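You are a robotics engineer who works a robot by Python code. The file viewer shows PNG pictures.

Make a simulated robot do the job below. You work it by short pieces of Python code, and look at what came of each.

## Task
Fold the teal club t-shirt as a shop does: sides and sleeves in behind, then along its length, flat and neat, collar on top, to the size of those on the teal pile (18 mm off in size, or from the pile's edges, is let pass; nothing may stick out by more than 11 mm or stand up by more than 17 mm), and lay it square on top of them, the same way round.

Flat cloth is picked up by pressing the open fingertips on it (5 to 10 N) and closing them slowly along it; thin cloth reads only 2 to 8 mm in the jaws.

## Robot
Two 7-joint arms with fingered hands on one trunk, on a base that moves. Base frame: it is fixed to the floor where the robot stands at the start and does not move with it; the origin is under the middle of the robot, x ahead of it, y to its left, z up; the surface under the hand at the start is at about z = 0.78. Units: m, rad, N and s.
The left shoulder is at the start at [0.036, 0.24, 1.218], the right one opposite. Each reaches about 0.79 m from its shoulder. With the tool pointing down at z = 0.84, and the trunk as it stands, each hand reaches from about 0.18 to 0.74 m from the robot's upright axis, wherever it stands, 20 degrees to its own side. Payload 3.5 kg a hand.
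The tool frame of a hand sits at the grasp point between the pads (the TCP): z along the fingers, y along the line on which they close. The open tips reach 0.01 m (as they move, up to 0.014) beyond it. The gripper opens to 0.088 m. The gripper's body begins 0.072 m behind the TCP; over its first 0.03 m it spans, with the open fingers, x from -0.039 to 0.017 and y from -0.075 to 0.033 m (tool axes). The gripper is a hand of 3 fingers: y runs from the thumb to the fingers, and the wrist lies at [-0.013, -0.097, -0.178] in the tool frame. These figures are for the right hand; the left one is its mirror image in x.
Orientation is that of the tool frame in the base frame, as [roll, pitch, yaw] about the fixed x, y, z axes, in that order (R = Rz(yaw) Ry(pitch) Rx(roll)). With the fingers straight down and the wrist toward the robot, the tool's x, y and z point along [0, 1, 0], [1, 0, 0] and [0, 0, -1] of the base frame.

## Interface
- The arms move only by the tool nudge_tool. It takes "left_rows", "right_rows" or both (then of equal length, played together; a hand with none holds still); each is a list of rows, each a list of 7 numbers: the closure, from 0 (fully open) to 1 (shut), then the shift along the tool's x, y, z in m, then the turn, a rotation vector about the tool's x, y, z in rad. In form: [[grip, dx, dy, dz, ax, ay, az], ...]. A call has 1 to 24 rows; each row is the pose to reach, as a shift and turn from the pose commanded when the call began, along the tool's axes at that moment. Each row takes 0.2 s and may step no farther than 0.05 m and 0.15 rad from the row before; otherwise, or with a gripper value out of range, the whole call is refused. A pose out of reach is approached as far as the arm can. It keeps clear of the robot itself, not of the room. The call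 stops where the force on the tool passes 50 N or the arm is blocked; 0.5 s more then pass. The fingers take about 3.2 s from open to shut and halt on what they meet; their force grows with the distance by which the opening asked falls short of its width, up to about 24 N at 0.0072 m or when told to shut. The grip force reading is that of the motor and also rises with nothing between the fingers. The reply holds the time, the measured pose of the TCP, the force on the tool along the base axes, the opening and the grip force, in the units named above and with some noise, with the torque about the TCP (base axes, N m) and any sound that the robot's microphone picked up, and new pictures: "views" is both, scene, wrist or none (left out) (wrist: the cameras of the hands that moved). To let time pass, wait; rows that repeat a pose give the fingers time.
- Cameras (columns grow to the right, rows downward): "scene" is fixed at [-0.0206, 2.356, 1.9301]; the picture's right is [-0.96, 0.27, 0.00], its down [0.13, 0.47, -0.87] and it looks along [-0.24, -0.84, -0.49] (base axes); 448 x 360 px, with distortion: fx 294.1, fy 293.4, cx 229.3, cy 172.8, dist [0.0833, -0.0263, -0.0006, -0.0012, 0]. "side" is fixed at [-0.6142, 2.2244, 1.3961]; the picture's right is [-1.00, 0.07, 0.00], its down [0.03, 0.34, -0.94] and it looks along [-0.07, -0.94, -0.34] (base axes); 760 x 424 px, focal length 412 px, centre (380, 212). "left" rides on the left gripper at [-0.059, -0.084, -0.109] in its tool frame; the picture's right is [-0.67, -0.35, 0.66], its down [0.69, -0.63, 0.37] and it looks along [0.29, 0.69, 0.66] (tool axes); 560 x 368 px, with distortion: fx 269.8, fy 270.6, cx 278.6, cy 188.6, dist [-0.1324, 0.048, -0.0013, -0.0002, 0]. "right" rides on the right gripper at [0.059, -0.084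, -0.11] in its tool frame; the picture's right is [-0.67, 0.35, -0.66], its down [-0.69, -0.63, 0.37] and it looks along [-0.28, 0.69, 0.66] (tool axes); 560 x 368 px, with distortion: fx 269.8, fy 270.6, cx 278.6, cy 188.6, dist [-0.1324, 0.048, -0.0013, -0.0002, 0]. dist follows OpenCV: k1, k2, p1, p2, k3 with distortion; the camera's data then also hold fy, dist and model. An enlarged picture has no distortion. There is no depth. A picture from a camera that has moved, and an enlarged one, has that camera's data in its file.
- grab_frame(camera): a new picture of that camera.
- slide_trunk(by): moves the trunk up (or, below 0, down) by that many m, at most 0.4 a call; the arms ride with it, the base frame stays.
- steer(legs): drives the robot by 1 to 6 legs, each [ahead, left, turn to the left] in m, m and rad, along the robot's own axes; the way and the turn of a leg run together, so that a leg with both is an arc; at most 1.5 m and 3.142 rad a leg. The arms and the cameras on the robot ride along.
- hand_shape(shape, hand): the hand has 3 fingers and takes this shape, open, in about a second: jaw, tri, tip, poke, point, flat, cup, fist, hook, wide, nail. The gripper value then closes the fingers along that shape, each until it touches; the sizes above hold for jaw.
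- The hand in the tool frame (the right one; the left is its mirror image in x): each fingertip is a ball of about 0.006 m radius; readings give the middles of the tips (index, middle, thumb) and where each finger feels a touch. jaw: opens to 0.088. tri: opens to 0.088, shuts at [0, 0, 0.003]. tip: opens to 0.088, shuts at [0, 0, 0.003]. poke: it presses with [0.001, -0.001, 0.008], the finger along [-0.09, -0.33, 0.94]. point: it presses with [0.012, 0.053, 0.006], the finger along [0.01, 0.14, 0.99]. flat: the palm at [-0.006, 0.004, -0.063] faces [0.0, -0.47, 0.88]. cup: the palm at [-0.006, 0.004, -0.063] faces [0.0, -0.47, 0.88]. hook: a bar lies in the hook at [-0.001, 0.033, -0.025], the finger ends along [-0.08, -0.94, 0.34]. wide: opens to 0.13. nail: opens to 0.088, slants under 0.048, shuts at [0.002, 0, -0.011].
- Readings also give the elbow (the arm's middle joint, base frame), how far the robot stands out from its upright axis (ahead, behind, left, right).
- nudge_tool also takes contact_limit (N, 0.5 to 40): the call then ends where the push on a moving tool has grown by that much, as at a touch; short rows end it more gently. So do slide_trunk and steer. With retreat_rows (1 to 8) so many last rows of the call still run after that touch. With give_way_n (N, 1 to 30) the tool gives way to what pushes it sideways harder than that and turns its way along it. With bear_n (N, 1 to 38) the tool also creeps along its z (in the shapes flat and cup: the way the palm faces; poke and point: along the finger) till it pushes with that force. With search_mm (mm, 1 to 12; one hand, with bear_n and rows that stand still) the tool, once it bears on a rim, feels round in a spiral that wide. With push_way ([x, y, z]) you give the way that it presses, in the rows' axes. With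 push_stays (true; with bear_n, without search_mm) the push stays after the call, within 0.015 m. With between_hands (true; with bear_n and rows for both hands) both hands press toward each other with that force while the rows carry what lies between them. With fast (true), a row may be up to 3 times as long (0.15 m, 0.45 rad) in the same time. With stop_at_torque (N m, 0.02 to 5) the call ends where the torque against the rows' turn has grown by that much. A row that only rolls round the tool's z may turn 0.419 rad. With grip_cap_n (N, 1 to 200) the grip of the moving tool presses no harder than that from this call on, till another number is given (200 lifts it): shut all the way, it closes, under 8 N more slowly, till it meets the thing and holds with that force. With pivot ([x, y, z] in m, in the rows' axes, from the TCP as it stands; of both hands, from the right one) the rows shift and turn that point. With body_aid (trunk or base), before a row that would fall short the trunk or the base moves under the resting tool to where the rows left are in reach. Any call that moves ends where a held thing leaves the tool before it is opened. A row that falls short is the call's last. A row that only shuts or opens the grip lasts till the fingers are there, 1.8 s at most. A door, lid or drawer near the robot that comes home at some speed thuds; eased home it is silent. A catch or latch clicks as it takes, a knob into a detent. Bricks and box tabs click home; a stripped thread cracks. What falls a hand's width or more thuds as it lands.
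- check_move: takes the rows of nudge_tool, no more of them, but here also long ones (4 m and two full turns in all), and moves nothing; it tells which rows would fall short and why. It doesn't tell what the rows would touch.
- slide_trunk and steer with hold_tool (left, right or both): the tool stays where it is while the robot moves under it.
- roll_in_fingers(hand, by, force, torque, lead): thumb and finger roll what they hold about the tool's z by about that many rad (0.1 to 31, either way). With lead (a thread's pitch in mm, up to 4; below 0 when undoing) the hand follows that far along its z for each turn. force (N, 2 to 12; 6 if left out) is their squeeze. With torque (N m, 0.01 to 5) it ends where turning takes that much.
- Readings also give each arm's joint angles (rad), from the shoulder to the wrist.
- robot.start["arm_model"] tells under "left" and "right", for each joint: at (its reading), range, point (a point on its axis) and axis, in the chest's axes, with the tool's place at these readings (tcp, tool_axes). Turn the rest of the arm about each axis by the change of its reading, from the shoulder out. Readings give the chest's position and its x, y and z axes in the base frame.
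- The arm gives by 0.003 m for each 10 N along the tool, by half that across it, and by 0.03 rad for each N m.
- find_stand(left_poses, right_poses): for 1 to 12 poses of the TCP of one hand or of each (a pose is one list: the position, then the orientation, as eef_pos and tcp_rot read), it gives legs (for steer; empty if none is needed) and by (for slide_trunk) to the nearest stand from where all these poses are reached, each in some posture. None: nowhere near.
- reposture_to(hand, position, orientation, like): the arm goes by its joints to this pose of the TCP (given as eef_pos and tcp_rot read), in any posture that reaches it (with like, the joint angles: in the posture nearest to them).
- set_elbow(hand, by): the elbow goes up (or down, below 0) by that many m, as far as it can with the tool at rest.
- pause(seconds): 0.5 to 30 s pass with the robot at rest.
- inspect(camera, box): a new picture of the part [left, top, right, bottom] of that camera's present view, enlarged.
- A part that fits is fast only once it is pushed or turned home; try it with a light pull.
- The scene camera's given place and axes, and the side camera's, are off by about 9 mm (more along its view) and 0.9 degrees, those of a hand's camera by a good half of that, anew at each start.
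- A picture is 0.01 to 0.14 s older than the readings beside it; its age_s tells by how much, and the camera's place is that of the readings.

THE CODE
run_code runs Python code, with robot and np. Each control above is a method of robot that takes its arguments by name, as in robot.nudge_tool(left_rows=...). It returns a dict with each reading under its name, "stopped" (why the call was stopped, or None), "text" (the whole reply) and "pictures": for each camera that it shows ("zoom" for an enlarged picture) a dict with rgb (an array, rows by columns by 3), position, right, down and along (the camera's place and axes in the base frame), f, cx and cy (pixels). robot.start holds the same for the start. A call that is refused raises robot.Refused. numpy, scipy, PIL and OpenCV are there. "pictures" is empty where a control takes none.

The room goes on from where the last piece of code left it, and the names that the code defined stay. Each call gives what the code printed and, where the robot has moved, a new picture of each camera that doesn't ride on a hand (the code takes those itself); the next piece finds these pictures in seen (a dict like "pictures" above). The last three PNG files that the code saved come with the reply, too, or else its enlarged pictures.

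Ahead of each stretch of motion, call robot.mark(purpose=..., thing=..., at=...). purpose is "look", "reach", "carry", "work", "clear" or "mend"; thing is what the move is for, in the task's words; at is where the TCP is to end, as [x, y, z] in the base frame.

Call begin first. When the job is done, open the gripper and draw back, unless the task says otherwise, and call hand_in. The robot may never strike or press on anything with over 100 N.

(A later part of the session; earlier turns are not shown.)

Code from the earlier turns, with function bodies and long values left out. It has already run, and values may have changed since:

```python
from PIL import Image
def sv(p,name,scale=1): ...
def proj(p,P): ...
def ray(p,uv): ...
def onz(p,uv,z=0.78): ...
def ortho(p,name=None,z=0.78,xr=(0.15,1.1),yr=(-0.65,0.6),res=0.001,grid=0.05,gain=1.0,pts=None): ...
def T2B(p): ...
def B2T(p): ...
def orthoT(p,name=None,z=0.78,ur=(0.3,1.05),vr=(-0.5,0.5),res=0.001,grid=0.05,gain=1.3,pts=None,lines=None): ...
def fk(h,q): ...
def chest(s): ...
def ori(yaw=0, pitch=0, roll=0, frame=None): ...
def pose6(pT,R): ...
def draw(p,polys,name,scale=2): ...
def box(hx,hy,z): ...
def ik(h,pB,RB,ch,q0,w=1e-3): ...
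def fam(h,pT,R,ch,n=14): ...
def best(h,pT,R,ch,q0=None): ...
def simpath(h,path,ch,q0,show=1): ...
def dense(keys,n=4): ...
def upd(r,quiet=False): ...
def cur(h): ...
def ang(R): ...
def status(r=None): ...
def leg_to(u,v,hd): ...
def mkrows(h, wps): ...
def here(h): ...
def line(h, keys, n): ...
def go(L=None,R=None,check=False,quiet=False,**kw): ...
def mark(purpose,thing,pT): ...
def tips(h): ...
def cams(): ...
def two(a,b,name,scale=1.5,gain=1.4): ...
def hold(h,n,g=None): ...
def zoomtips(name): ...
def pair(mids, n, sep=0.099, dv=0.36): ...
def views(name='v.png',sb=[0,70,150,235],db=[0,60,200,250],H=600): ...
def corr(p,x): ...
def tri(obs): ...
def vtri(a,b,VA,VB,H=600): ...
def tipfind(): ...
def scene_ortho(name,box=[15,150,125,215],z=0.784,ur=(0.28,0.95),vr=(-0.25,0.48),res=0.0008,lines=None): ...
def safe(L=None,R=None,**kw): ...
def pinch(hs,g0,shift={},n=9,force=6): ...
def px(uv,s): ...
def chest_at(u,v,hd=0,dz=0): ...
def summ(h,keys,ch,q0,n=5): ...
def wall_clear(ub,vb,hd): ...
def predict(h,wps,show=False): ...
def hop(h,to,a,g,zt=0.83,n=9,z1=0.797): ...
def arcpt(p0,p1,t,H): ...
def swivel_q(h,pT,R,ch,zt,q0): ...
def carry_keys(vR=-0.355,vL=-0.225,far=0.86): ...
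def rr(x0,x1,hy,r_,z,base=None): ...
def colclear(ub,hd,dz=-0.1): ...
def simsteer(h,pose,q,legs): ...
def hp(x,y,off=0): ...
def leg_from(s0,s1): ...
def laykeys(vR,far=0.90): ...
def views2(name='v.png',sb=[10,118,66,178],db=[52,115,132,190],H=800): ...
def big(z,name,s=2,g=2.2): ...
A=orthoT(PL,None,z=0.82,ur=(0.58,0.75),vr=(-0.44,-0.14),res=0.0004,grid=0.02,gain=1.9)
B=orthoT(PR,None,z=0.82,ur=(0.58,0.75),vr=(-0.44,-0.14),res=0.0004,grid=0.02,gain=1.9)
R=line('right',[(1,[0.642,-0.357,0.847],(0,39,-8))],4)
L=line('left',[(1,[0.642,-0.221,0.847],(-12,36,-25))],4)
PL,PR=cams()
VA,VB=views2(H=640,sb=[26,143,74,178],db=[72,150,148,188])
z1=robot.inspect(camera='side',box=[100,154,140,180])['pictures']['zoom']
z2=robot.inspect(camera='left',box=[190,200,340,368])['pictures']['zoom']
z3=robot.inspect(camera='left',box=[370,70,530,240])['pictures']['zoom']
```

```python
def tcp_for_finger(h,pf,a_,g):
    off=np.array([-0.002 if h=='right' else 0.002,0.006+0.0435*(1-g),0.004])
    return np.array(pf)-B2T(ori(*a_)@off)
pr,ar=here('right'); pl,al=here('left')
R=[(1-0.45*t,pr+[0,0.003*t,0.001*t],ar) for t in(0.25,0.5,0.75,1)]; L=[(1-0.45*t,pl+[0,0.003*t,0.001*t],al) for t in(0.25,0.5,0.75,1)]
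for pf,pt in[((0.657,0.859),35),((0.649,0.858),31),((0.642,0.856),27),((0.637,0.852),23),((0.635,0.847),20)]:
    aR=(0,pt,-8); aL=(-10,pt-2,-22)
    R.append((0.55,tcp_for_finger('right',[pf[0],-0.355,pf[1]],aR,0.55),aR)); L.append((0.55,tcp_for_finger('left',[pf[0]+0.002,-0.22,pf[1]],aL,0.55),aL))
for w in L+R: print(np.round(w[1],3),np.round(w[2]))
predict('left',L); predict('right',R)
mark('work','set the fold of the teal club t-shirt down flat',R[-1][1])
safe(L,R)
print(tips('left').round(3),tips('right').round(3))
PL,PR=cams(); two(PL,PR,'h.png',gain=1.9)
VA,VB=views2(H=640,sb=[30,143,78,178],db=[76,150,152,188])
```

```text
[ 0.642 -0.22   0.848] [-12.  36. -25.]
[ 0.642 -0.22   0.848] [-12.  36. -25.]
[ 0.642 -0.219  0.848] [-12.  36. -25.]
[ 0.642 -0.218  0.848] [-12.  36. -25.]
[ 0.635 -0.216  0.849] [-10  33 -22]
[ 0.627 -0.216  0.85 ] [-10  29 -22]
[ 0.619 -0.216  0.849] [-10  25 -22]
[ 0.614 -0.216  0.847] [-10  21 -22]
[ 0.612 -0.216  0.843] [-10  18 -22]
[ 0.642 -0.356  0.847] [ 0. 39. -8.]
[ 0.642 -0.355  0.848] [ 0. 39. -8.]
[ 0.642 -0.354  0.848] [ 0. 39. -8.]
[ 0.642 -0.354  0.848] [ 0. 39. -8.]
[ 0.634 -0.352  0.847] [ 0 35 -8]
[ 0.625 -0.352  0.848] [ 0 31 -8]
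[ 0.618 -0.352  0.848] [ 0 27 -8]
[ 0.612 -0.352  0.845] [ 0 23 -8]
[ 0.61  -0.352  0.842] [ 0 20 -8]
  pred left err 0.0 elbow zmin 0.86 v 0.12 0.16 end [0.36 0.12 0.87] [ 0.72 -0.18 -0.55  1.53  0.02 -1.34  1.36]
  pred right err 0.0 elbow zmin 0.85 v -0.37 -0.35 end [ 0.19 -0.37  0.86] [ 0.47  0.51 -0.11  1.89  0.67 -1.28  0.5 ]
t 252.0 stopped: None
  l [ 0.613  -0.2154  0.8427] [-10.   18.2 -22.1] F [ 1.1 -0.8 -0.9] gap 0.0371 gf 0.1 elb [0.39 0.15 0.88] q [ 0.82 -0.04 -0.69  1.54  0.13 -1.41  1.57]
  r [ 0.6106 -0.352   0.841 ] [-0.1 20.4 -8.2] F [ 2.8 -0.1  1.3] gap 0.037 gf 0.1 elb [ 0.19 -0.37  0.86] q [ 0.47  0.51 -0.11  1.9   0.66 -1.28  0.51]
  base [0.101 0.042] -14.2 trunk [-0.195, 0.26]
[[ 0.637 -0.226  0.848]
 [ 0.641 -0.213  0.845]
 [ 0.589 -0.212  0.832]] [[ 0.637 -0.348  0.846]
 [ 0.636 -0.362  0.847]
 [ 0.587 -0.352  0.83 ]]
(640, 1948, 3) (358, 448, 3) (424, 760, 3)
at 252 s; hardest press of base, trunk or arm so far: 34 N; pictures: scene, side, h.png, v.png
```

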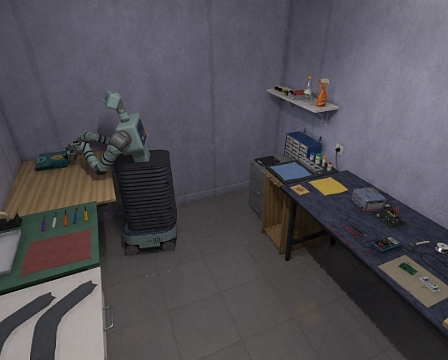

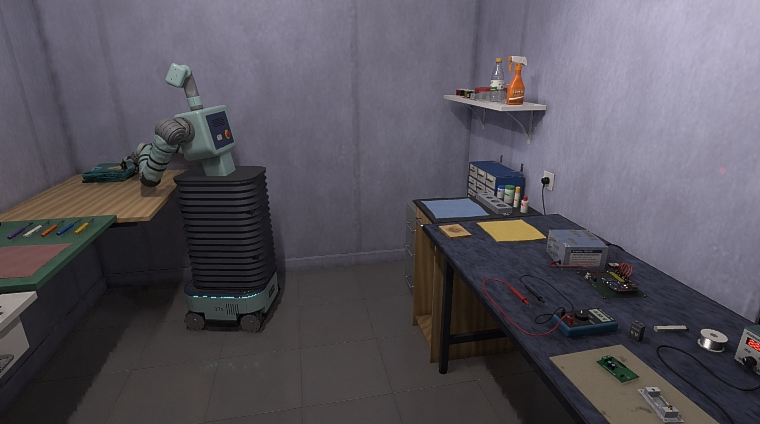

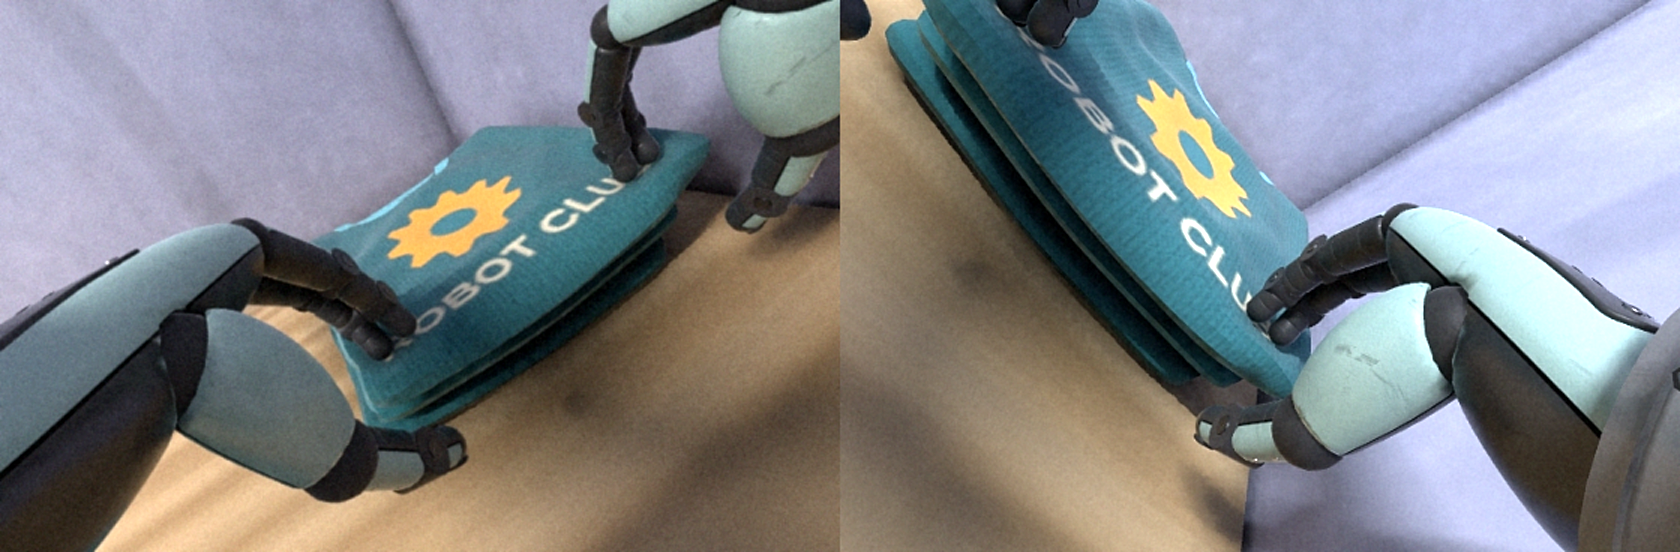

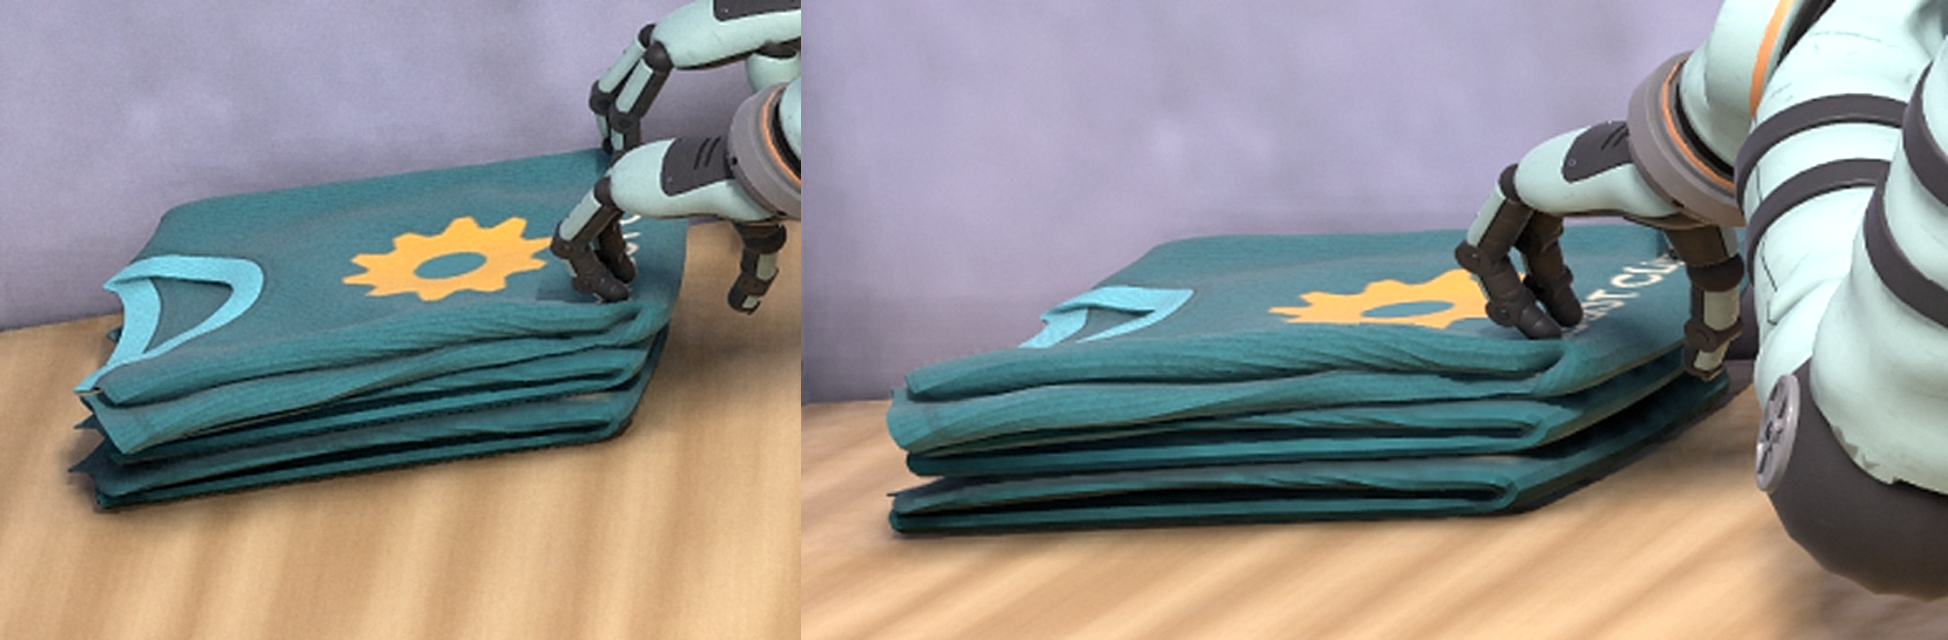

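```python
z1=robot.inspect(camera='left',box=[340,60,520,200])['pictures']['zoom']; big(z1,'z1.png',2,2.4)
z3=robot.inspect(camera='right',box=[190,120,350,290])['pictures']['zoom']; big(z3,'z3.png',2,2.4)
A=orthoT(PL,None,z=0.835,ur=(0.57,0.9),vr=(-0.45,-0.14),res=0.0004,grid=0.02,gain=1.9)
B=orthoT(PR,None,z=0.835,ur=(0.57,0.9),vr=(-0.45,-0.14),res=0.0004,grid=0.02,gain=1.9)
Image.fromarray(np.concatenate([A,B],1)).save('o2.png')
for P in(PL,PR): print(B2T(P['position']).round(3))
```

```text
[ 0.494 -0.209  0.934]
[ 0.497 -0.278  0.906]
at 252 s; hardest press of base, trunk or arm so far: 34 N; pictures: z1.png, z3.png, o2.png
```

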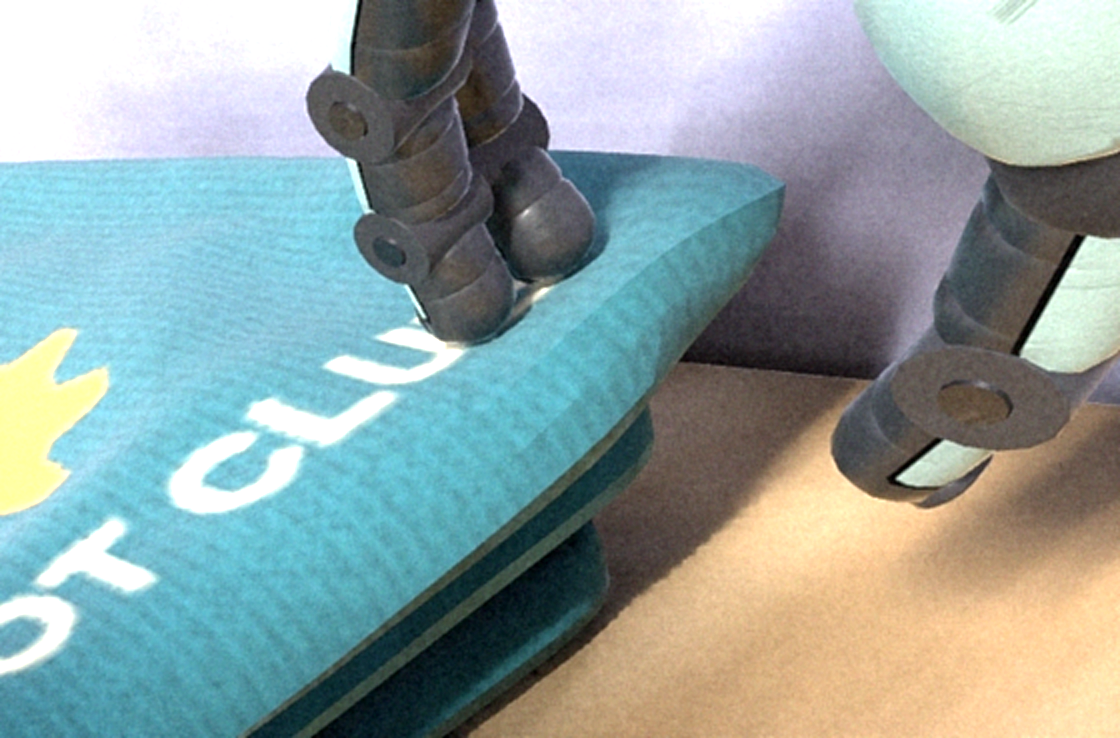

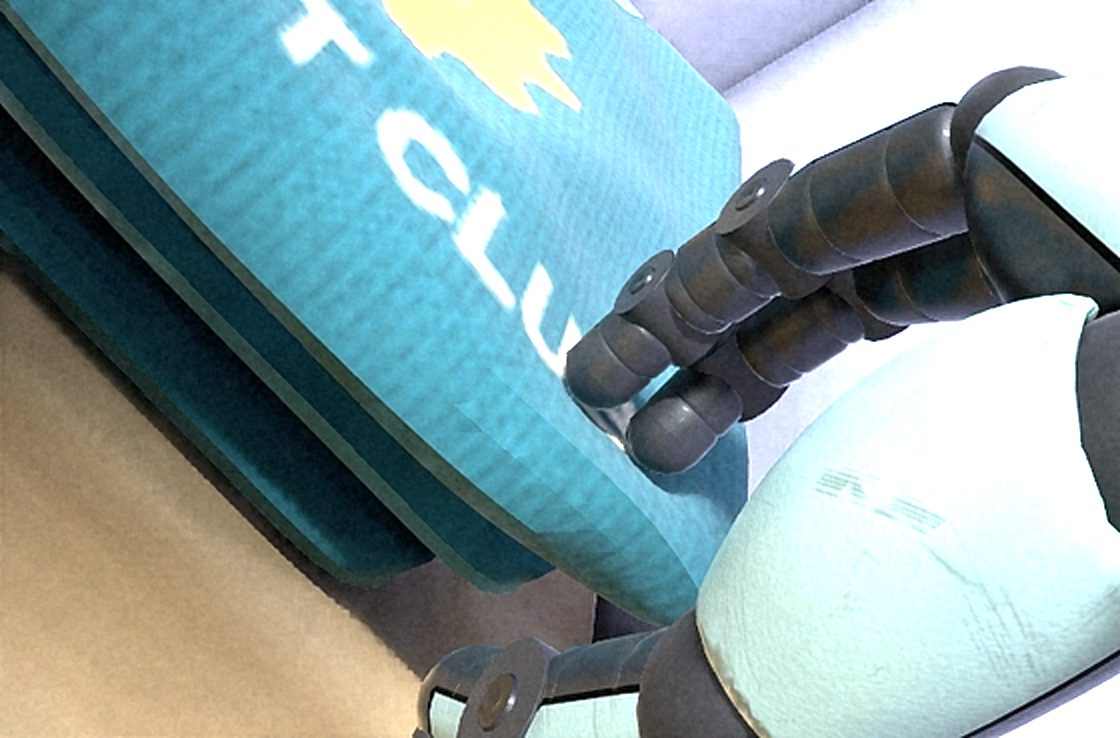

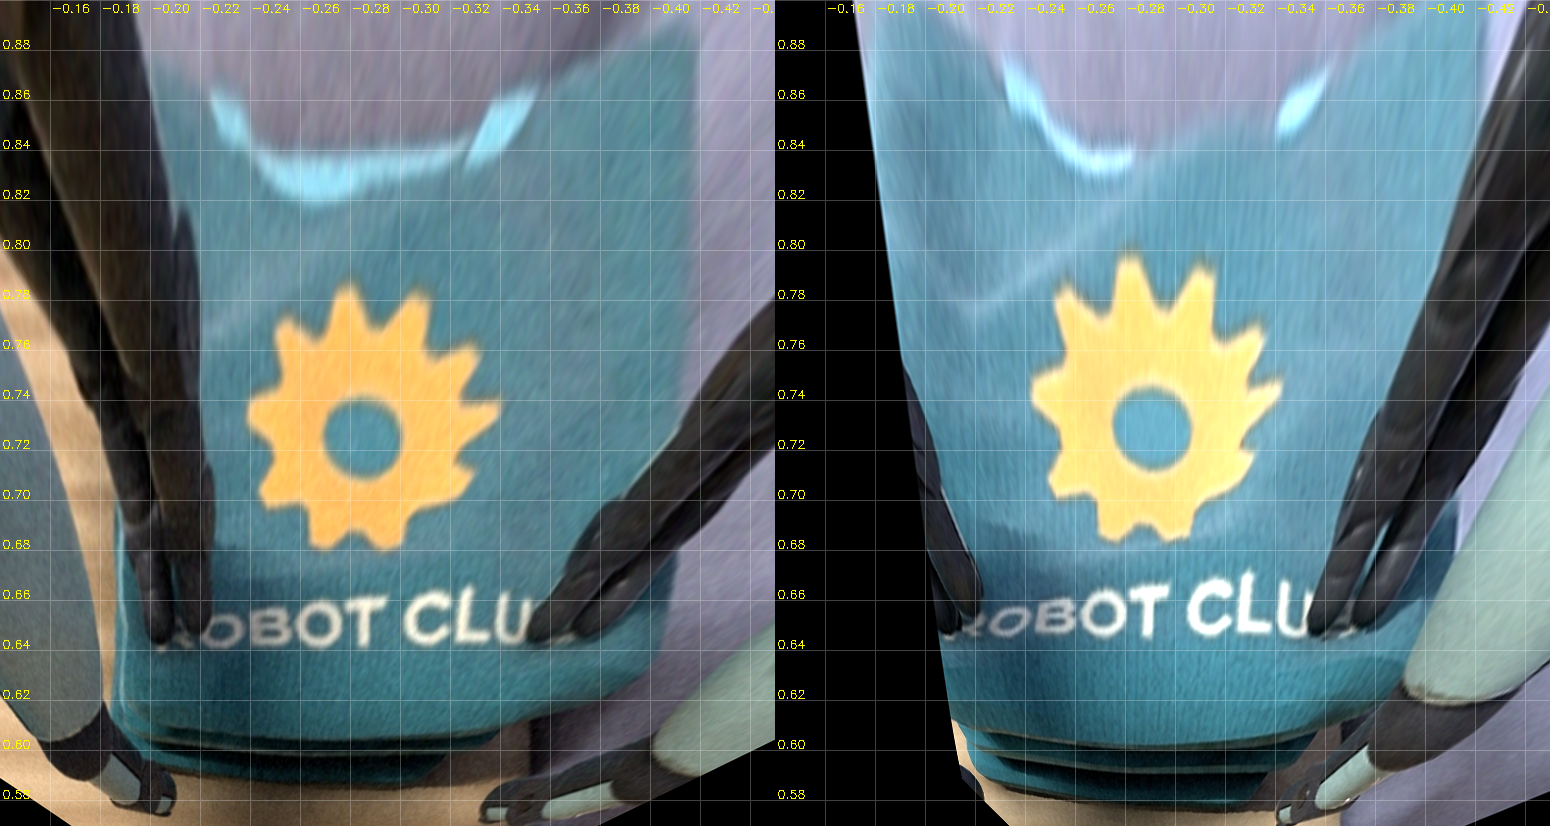

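```python
mark('work','press the fold of the teal club t-shirt flat',[0.612,-0.352,0.828])
R=line('right',[(0.55,here('right')[0]+[-0.003,-0.002,-0.006],(0,19,-9))],2); L=line('left',[(0.55,here('left')[0]+[-0.003,0,-0.005],(-10,17,-20))],2)
R+=[R[-1]]*5; L+=[L[-1]]*5
r=go(L,R,bear_n=5)
print(tips('left').round(3),tips('right').round(3))
PL,PR=cams(); two(PL,PR,'h.png',gain=1.9)
VA,VB=views2(H=640,sb=[30,143,78,178],db=[76,150,152,188])
```

```text
t 253.9 stopped: None
  l [ 0.611  -0.2173  0.8339] [-10.2  17.1 -19.6] F [0.4 2.  5.4] gap 0.039 gf 0.1 elb [0.39 0.14 0.88] q [ 0.83 -0.07 -0.69  1.5   0.13 -1.44  1.56]
  r [ 0.61   -0.3543  0.8285] [ 0.3 19.1 -9.1] F [2.9 0.4 4.1] gap 0.0386 gf 0.0 elb [ 0.19 -0.37  0.86] q [ 0.46  0.51 -0.13  1.87  0.65 -1.26  0.49]
  base [0.101 0.042] -14.2 trunk [-0.195, 0.26]
[[ 0.635 -0.228  0.839]
 [ 0.639 -0.215  0.836]
 [ 0.586 -0.213  0.823]] [[ 0.635 -0.349  0.833]
 [ 0.634 -0.364  0.835]
 [ 0.586 -0.355  0.817]]
(640, 1948, 3) (358, 448, 3) (424, 760, 3)
at 254 s; hardest press of base, trunk or arm so far: 34 N; pictures: scene, side, h.png, v.png
```

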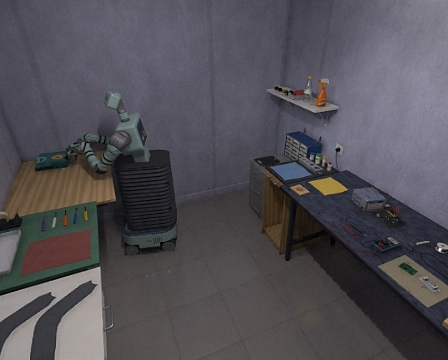

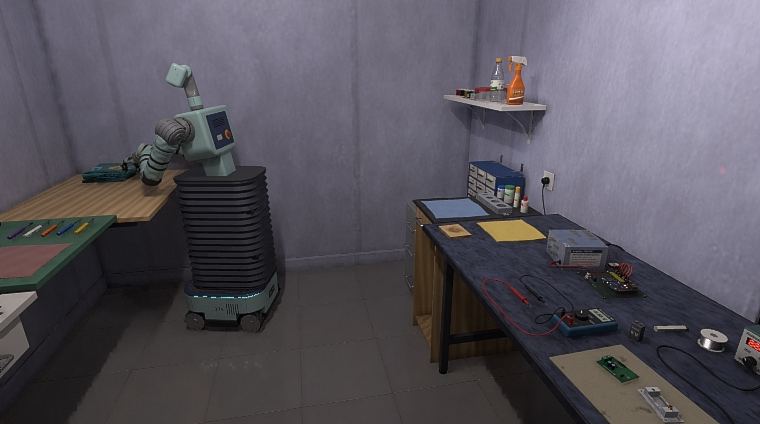

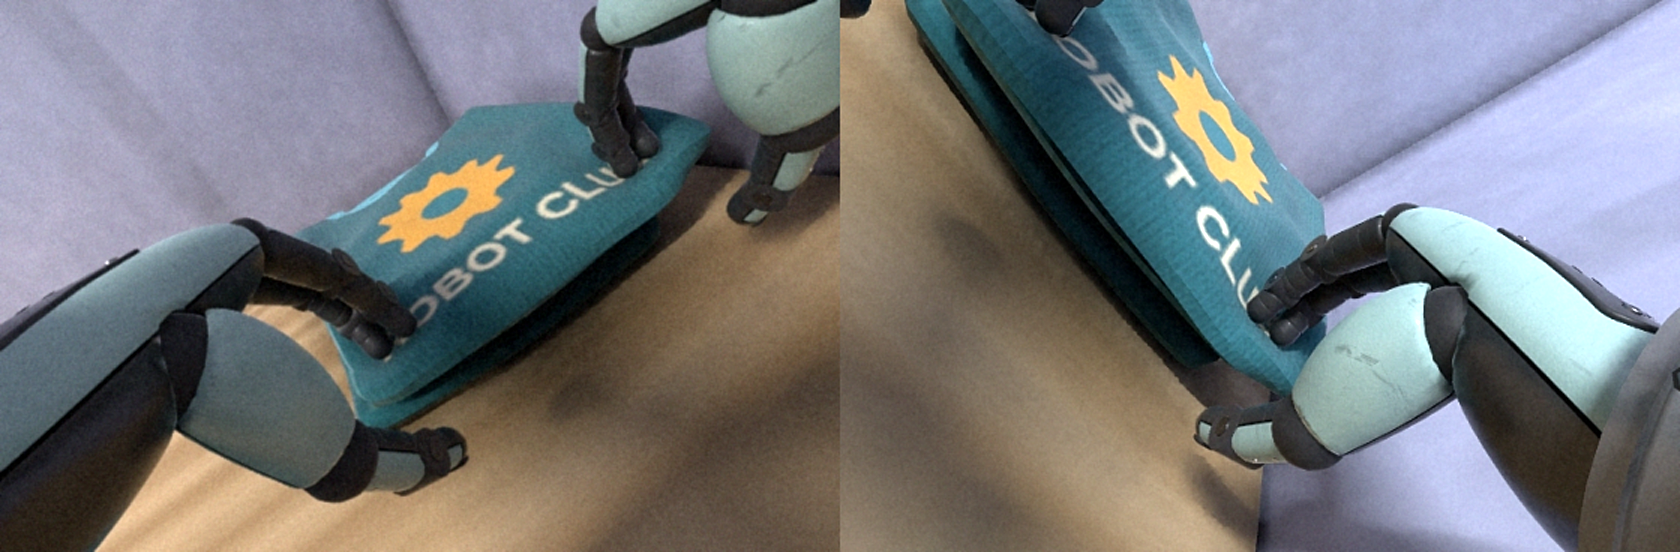

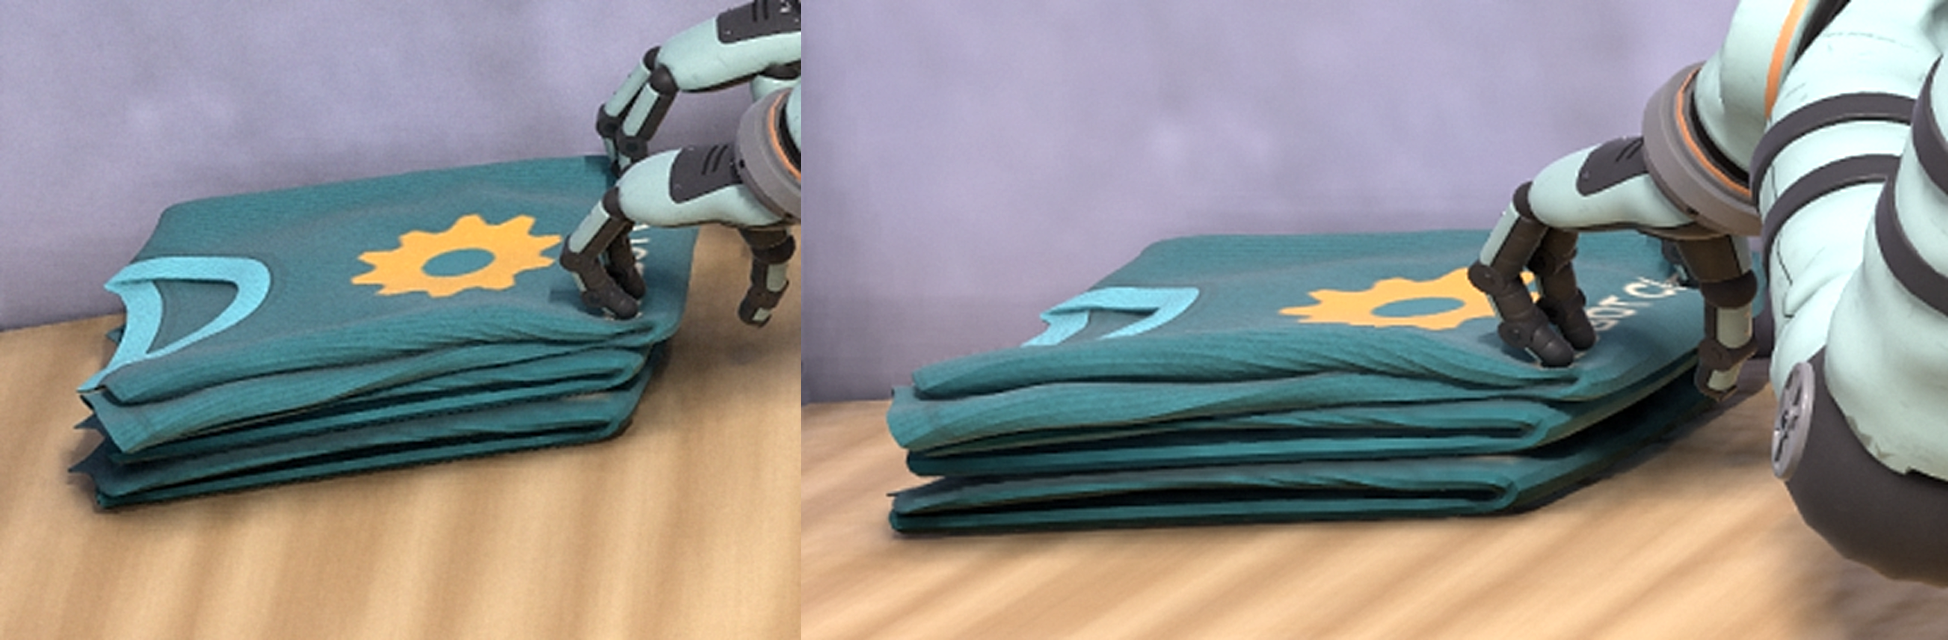

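```python
for n_,a1,b1 in[('shoulder L',(104,386),(916,372)),('collar tip R',(106,285),(1040,317)),('hem L',(126,450),(905,448)),('neck front',(271,274),(1198,292)),('shoulder R',(167,212),(1155,243)),('nose L',(660,326),(1580,382)),('pile nose L',(628,376),(1540,428))]:
    print(n_,vtri(a1,b1,VA,VB,H=640).round(3))
z1=robot.inspect(camera='side',box=[104,158,144,184])['pictures']['zoom']; big(z1,'z1.png')
z2=robot.inspect(camera='scene',box=[54,150,78,172])['pictures']['zoom']; big(z2,'z2.png',2.4,2)
A=orthoT(PL,None,z=0.825,ur=(0.57,0.75),vr=(-0.45,-0.14),res=0.0004,grid=0.02,gain=1.9)
B=orthoT(PR,None,z=0.825,ur=(0.57,0.75),vr=(-0.45,-0.14),res=0.0004,grid=0.02,gain=1.9)
Image.fromarray(np.concatenate([A,B],1)).save('o2.png')
```

```text
shoulder L [ 0.855 -0.209  0.838]
collar tip R [ 0.874 -0.352  0.827]
hem L [ 0.848 -0.176  0.819]
neck front [ 0.793 -0.295  0.845]
shoulder R [ 0.847 -0.394  0.844]
nose L [ 0.627 -0.198  0.827]
pile nose L [ 0.643 -0.191  0.809]
at 254 s; hardest press of base, trunk or arm so far: 34 N; pictures: z1.png, z2.png, o2.png
```

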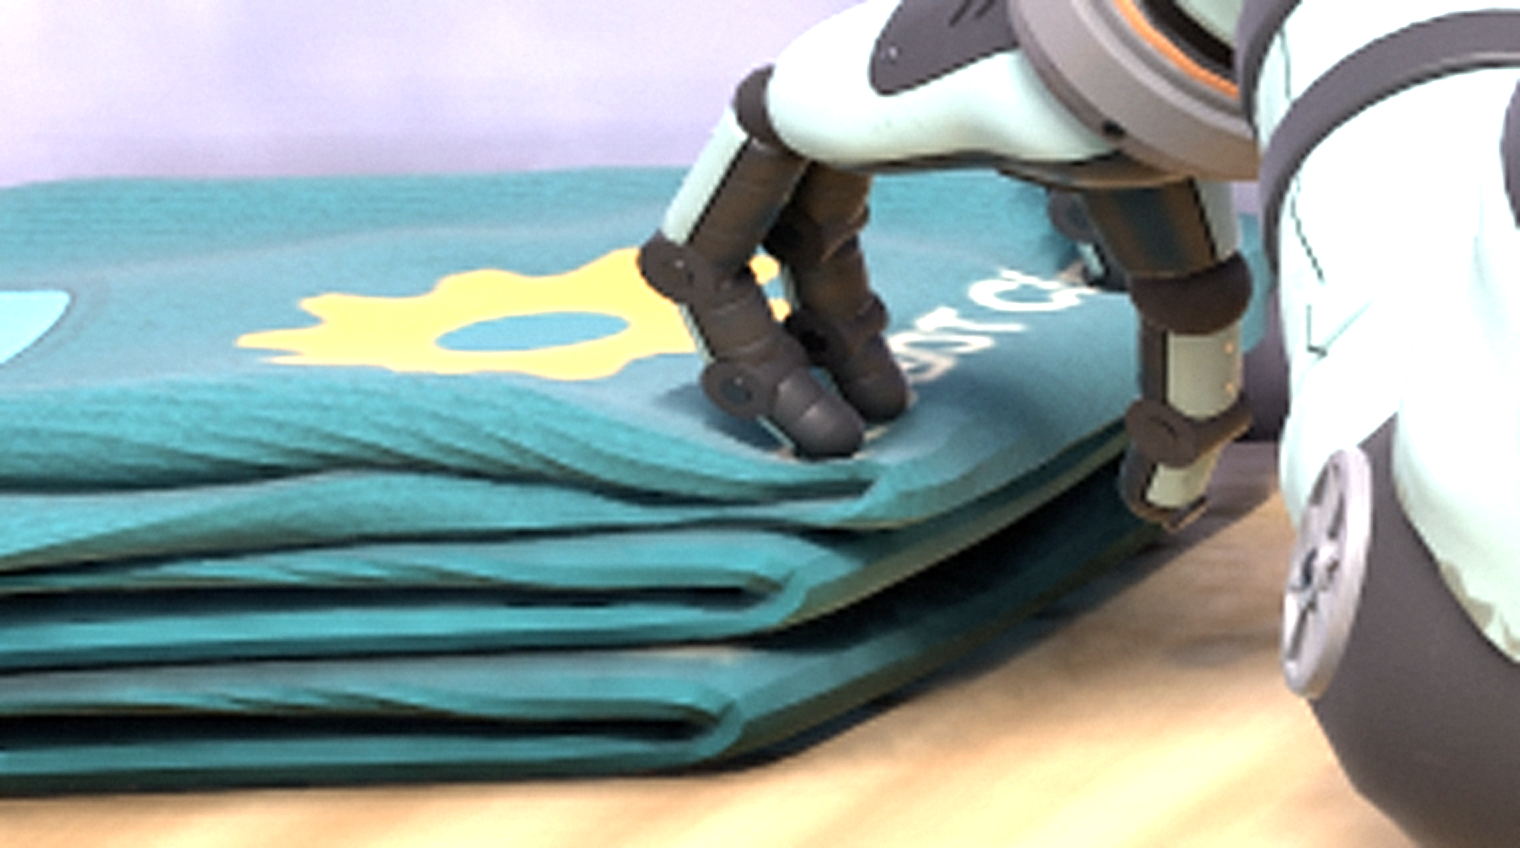

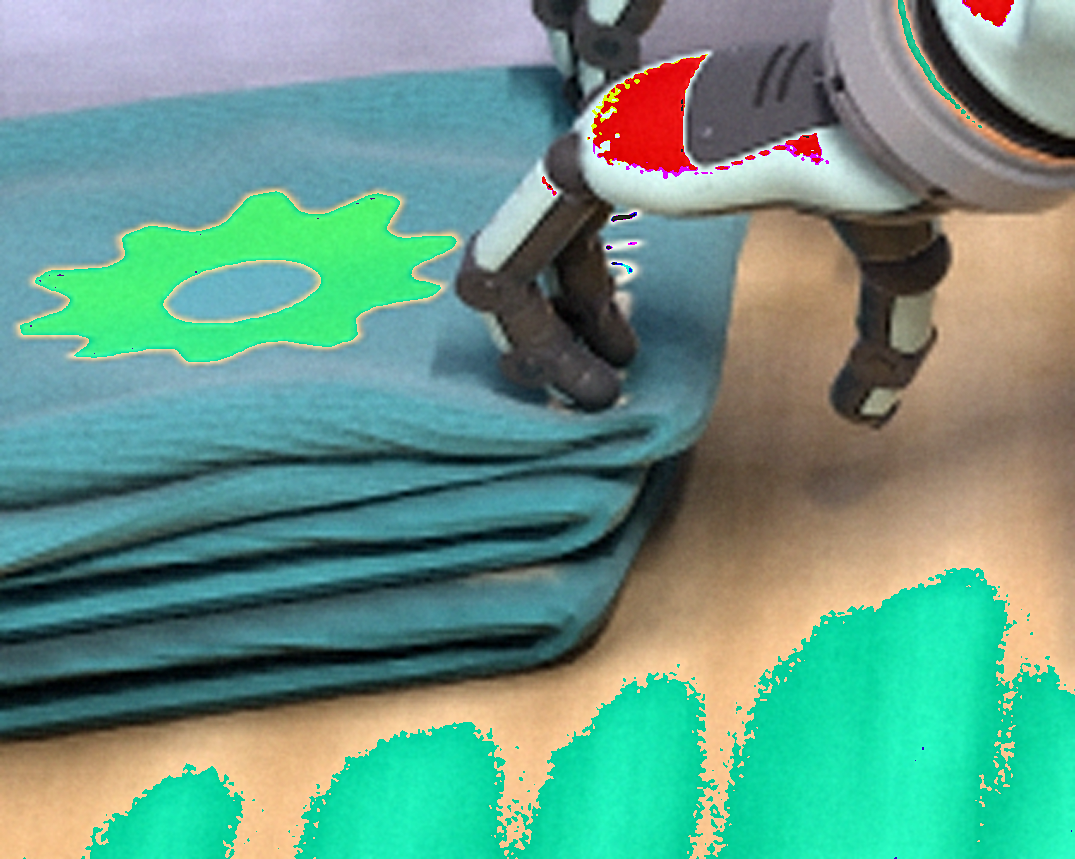

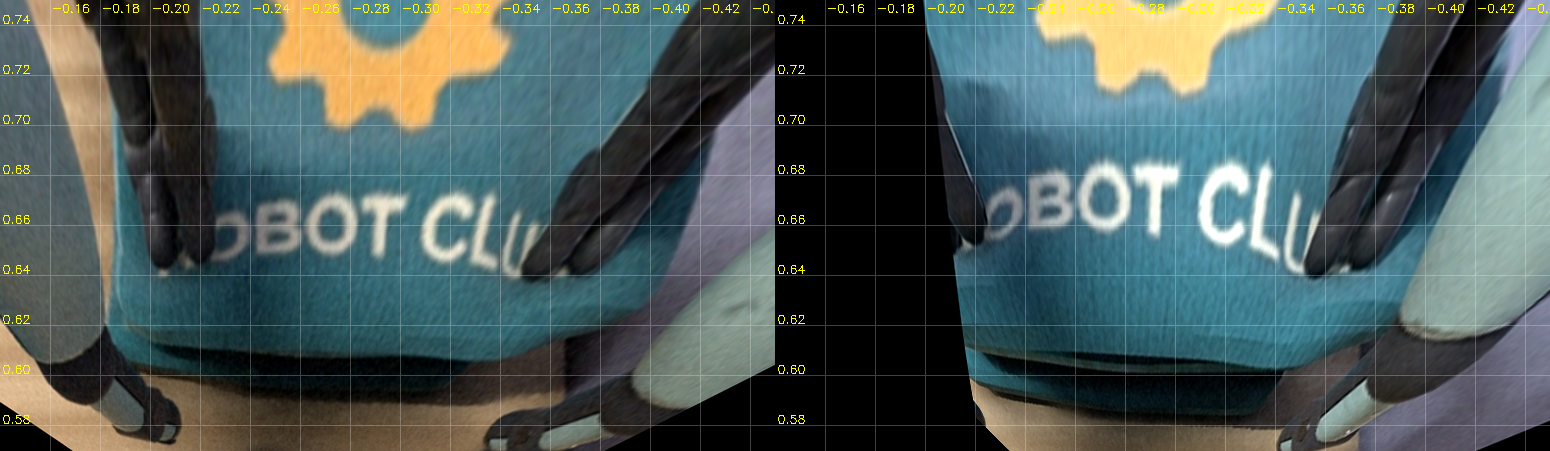

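```python
mark('work','square the teal club t-shirt on the pile',[0.617,-0.351,0.828])
pr,ar=here('right'); pl,al=here('left')
R=[(0.55,pr+np.array([0.0075,0.003,0])*t,ar) for t in(0.2,0.4,0.6,0.8,1,1)]; L=[(0.55,pl+np.array([0.0075,0.003,0])*t,al) for t in(0.2,0.4,0.6,0.8,1,1)]
r=go(L,R,bear_n=4)
print(tips('left').round(3),tips('right').round(3))
PL,PR=cams(); two(PL,PR,'h.png',gain=1.9)
VA,VB=views2(H=640,sb=[30,143,78,178],db=[76,150,152,188])
```

```text
t 255.6 stopped: None
  l [ 0.6165 -0.2151  0.8343] [-10.3  17.  -19.7] F [-2.6 -0.7  4.2] gap 0.039 gf 0.1 elb [0.4  0.14 0.88] q [ 0.83 -0.06 -0.68  1.49  0.14 -1.42  1.55]
  r [ 0.6167 -0.3525  0.8289] [ 0.1 19.  -8.9] F [ 0.1 -1.   5.5] gap 0.0386 gf 0.0 elb [ 0.2  -0.36  0.86] q [ 0.49  0.5  -0.13  1.84  0.64 -1.26  0.49]
  base [0.101 0.042] -14.2 trunk [-0.195, 0.26]
[[ 0.641 -0.226  0.839]
 [ 0.644 -0.213  0.836]
 [ 0.592 -0.211  0.824]] [[ 0.64  -0.348  0.833]
 [ 0.642 -0.363  0.835]
 [ 0.593 -0.353  0.818]]
(640, 1948, 3) (358, 448, 3) (424, 760, 3)
at 256 s; hardest press of base, trunk or arm so far: 34 N; pictures: scene, side, h.png, v.png
```

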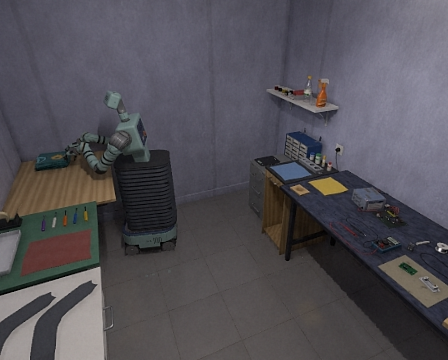

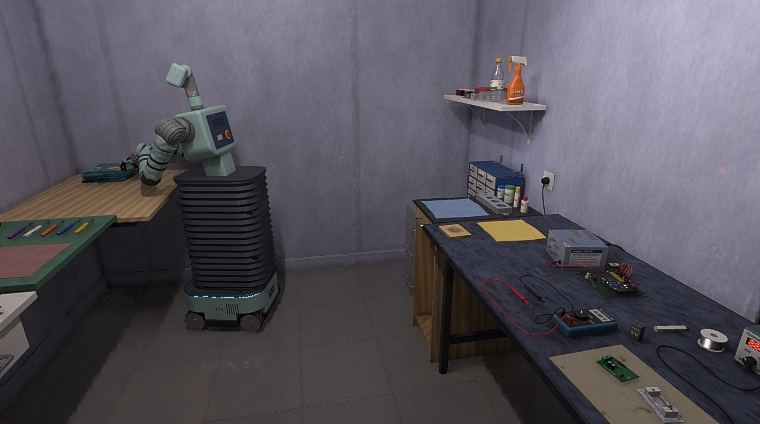

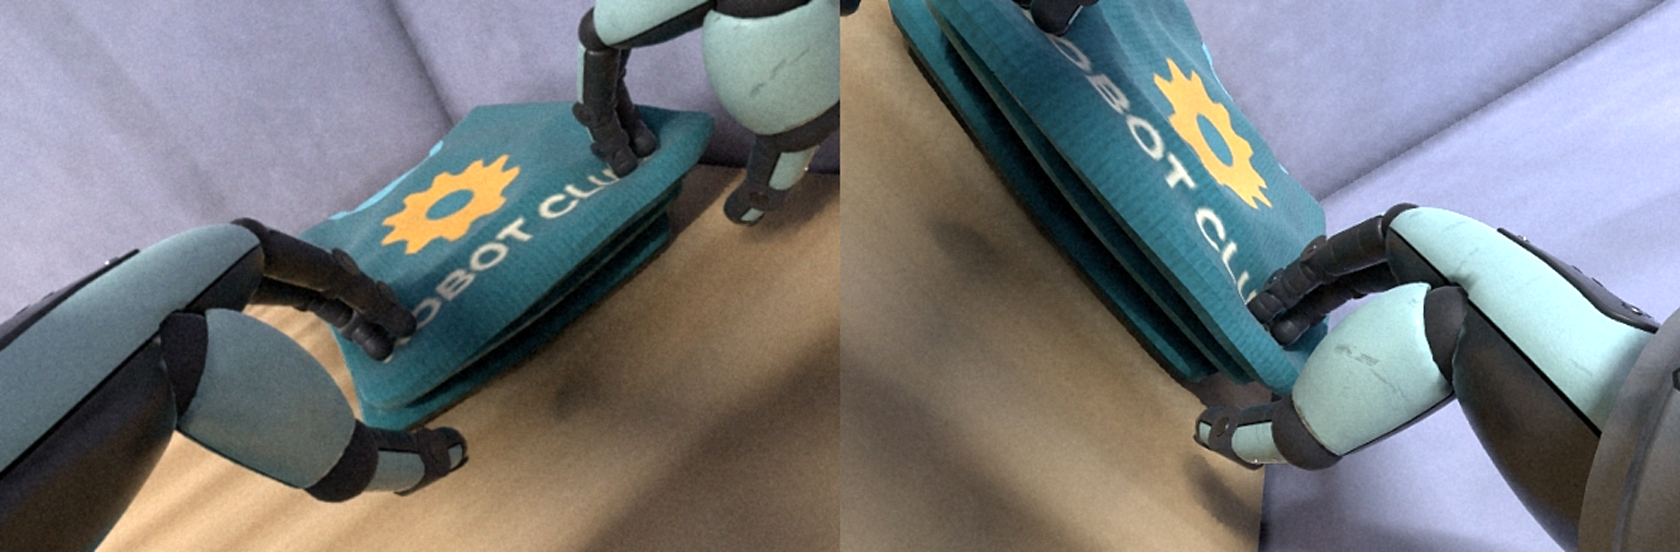

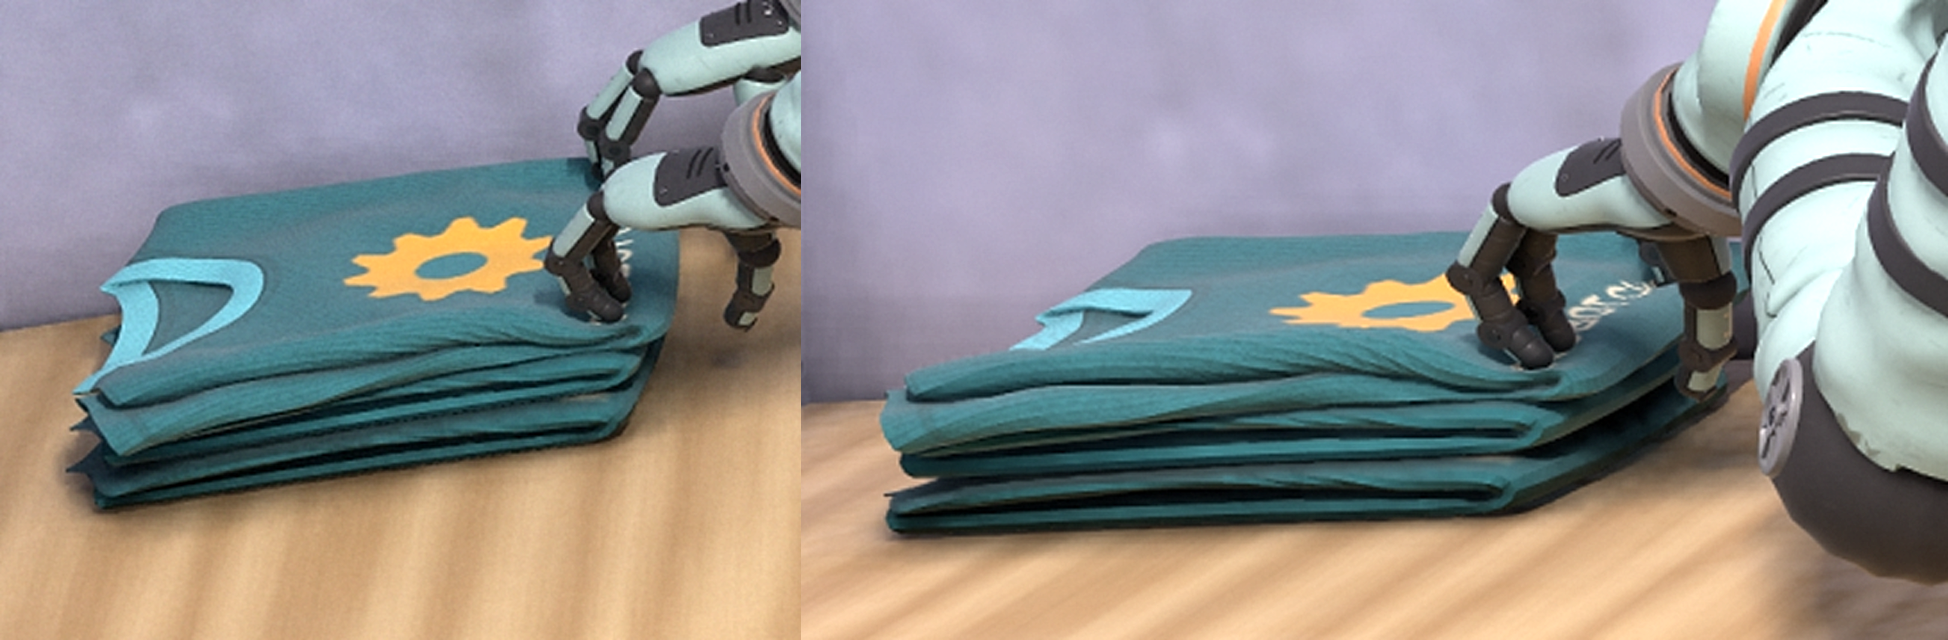

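```python
CAM={'left':(np.array([-0.059,-0.084,-0.109]),np.array([[-0.67,-0.35,0.66],[0.69,-0.63,0.37],[0.29,0.69,0.66]])),'right':(np.array([0.059,-0.084,-0.11]),np.array([[-0.67,0.35,-0.66],[-0.69,-0.63,0.37],[-0.28,0.69,0.66]]))}
def camproj(h,p,a_,pts):
    R_=ori(*a_); c0=T2B(p)+R_@CAM[h][0]; M=CAM[h][1]@R_.T; out=[]
    for q in pts:
        d=M@(T2B(q)-c0); x,y=d[:2]/d[2]; r2=x*x+y*y; k=1-0.1324*r2+0.048*r2*r2
        out.append((int(278.6+269.8*x*k),int(188.6+270.6*y*k)))
    return B2T(c0).round(2),out
cor=[(0.62,-0.19,0.83),(0.62,-0.39,0.83),(0.875,-0.39,0.83),(0.875,-0.18,0.83)]
for p_,a_ in[((0.70,-0.13,0.99),(-10,-10,-10)),((0.72,-0.15,1.0),(0,-20,0)),((0.70,-0.17,1.0),(10,-20,0)),((0.70,-0.12,0.98),(0,-15,-15)),((0.66,-0.10,0.96),(-10,0,-15)),((0.70,-0.12,1.0),(0,-20,-10))]:
    print('L',p_,a_,camproj('left',p_,a_,cor)); predict('left',line('left',[(0.3,p_,a_)],10))
for p_,a_ in[((0.58,-0.33,0.96),(0,10,-8)),((0.62,-0.34,1.0),(0,0,-8)),((0.55,-0.33,0.98),(0,5,-8)),((0.6,-0.34,1.02),(-10,0,-5))]:
    print('R',p_,a_,camproj('right',p_,a_,cor)); predict('right',line('right',[(0.3,p_,a_)],10))
```

```text
L (0.7, -0.13, 0.99) (-10, -10, -10) (array([ 0.63, -0.16,  1.12]), [(460, 289), (636, 122), (389, 42), (287, 150)])
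  pred left err 0.0 elbow zmin 0.89 v 0.08 0.14 end [0.47 0.08 1.01] [ 1.35 -0.09  0.02  1.21  0.83 -2.28  1.41]
L (0.72, -0.15, 1.0) (0, -20, 0) (array([ 0.68, -0.21,  1.13]), [(458, 288), (741, 122), (418, -6), (295, 125)])
  pred left err 0.0 elbow zmin 0.89 v 0.05 0.13 end [0.47 0.05 1.15] [ 1.85 -0.05  0.05  0.28  0.71 -1.96  1.35]
L (0.7, -0.17, 1.0) (10, -20, 0) (array([ 0.67, -0.24,  1.13]), [(416, 294), (686, 181), (437, -4), (294, 112)])
  pred left err 0.0 elbow zmin 0.89 v 0.03 0.12 end [0.46 0.03 1.16] [ 1.89 -0.11  0.13  0.24  0.61 -2.    1.58]
L (0.7, -0.12, 0.98) (0, -15, -15) (array([ 0.65, -0.15,  1.12]), [(443, 299), (662, 172), (427, 34), (297, 125)])
  pred left err 0.0 elbow zmin 0.89 v 0.07 0.13 end [0.46 0.07 1.  ] [ 1.32 -0.15  0.14  1.23  0.77 -2.34  1.58]
L (0.66, -0.1, 0.96) (-10, 0, -15) (array([ 0.57, -0.11,  1.08]), [(457, 258), (627, 99), (392, 52), (291, 141)])
  pred left err 0.0 elbow zmin 0.88 v 0.11 0.14 end [0.43 0.11 0.92] [ 1.01 -0.11 -0.1   1.69  0.76 -2.25  1.4 ]
L (0.7, -0.12, 1.0) (0, -20, -10) (array([ 0.66, -0.16,  1.14]), [(441, 275), (642, 146), (422, 11), (297, 113)])
  pred left err 0.0 elbow zmin 0.89 v 0.06 0.13 end [0.47 0.06 1.04] [ 1.47 -0.15  0.25  1.05  0.8  -2.46  1.6 ]
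R (0.58, -0.33, 0.96) (0, 10, -8) (array([ 0.48, -0.26,  1.04]), [(45, 125), (214, 287), (273, 160), (192, 53)])
  pred right err 0.0 elbow zmin 0.87 v -0.38 -0.37 end [ 0.27 -0.38  0.91] [ 0.75  0.55 -0.04  2.05  1.17 -2.09  0.9 ]
R (0.62, -0.34, 1.0) (0, 0, -8) (array([ 0.54, -0.27,  1.1 ]), [(7, 143), (180, 295), (270, 158), (186, 46)])
  pred right err 0.0 elbow zmin 0.87 v -0.38 -0.37 end [ 0.33 -0.38  0.97] [ 1.03  0.56 -0.08  1.74  1.38 -2.32  0.99]
R (0.55, -0.33, 0.98) (0, 5, -8) (array([ 0.46, -0.26,  1.07]), [(82, 114), (221, 257), (282, 147), (208, 45)])
  pred right err 0.0 elbow zmin 0.87 v -0.41 -0.37 end [ 0.27 -0.41  0.94] [ 0.8   0.66 -0.06  2.11  1.45 -2.32  1.14]
R (0.6, -0.34, 1.02) (-10, 0, -5) (array([ 0.53, -0.26,  1.12]), [(7, 168), (190, 277), (254, 137), (154, 40)])
  pred right err 0.0 elbow zmin 0.87 v -0.37 -0.36 end [ 0.34 -0.37  0.97] [ 1.05  0.51 -0.01  1.81  1.51 -2.63  1.34]
at 256 s; hardest press of base, trunk or arm so far: 34 N; pictures: none, as the robot has not moved
```

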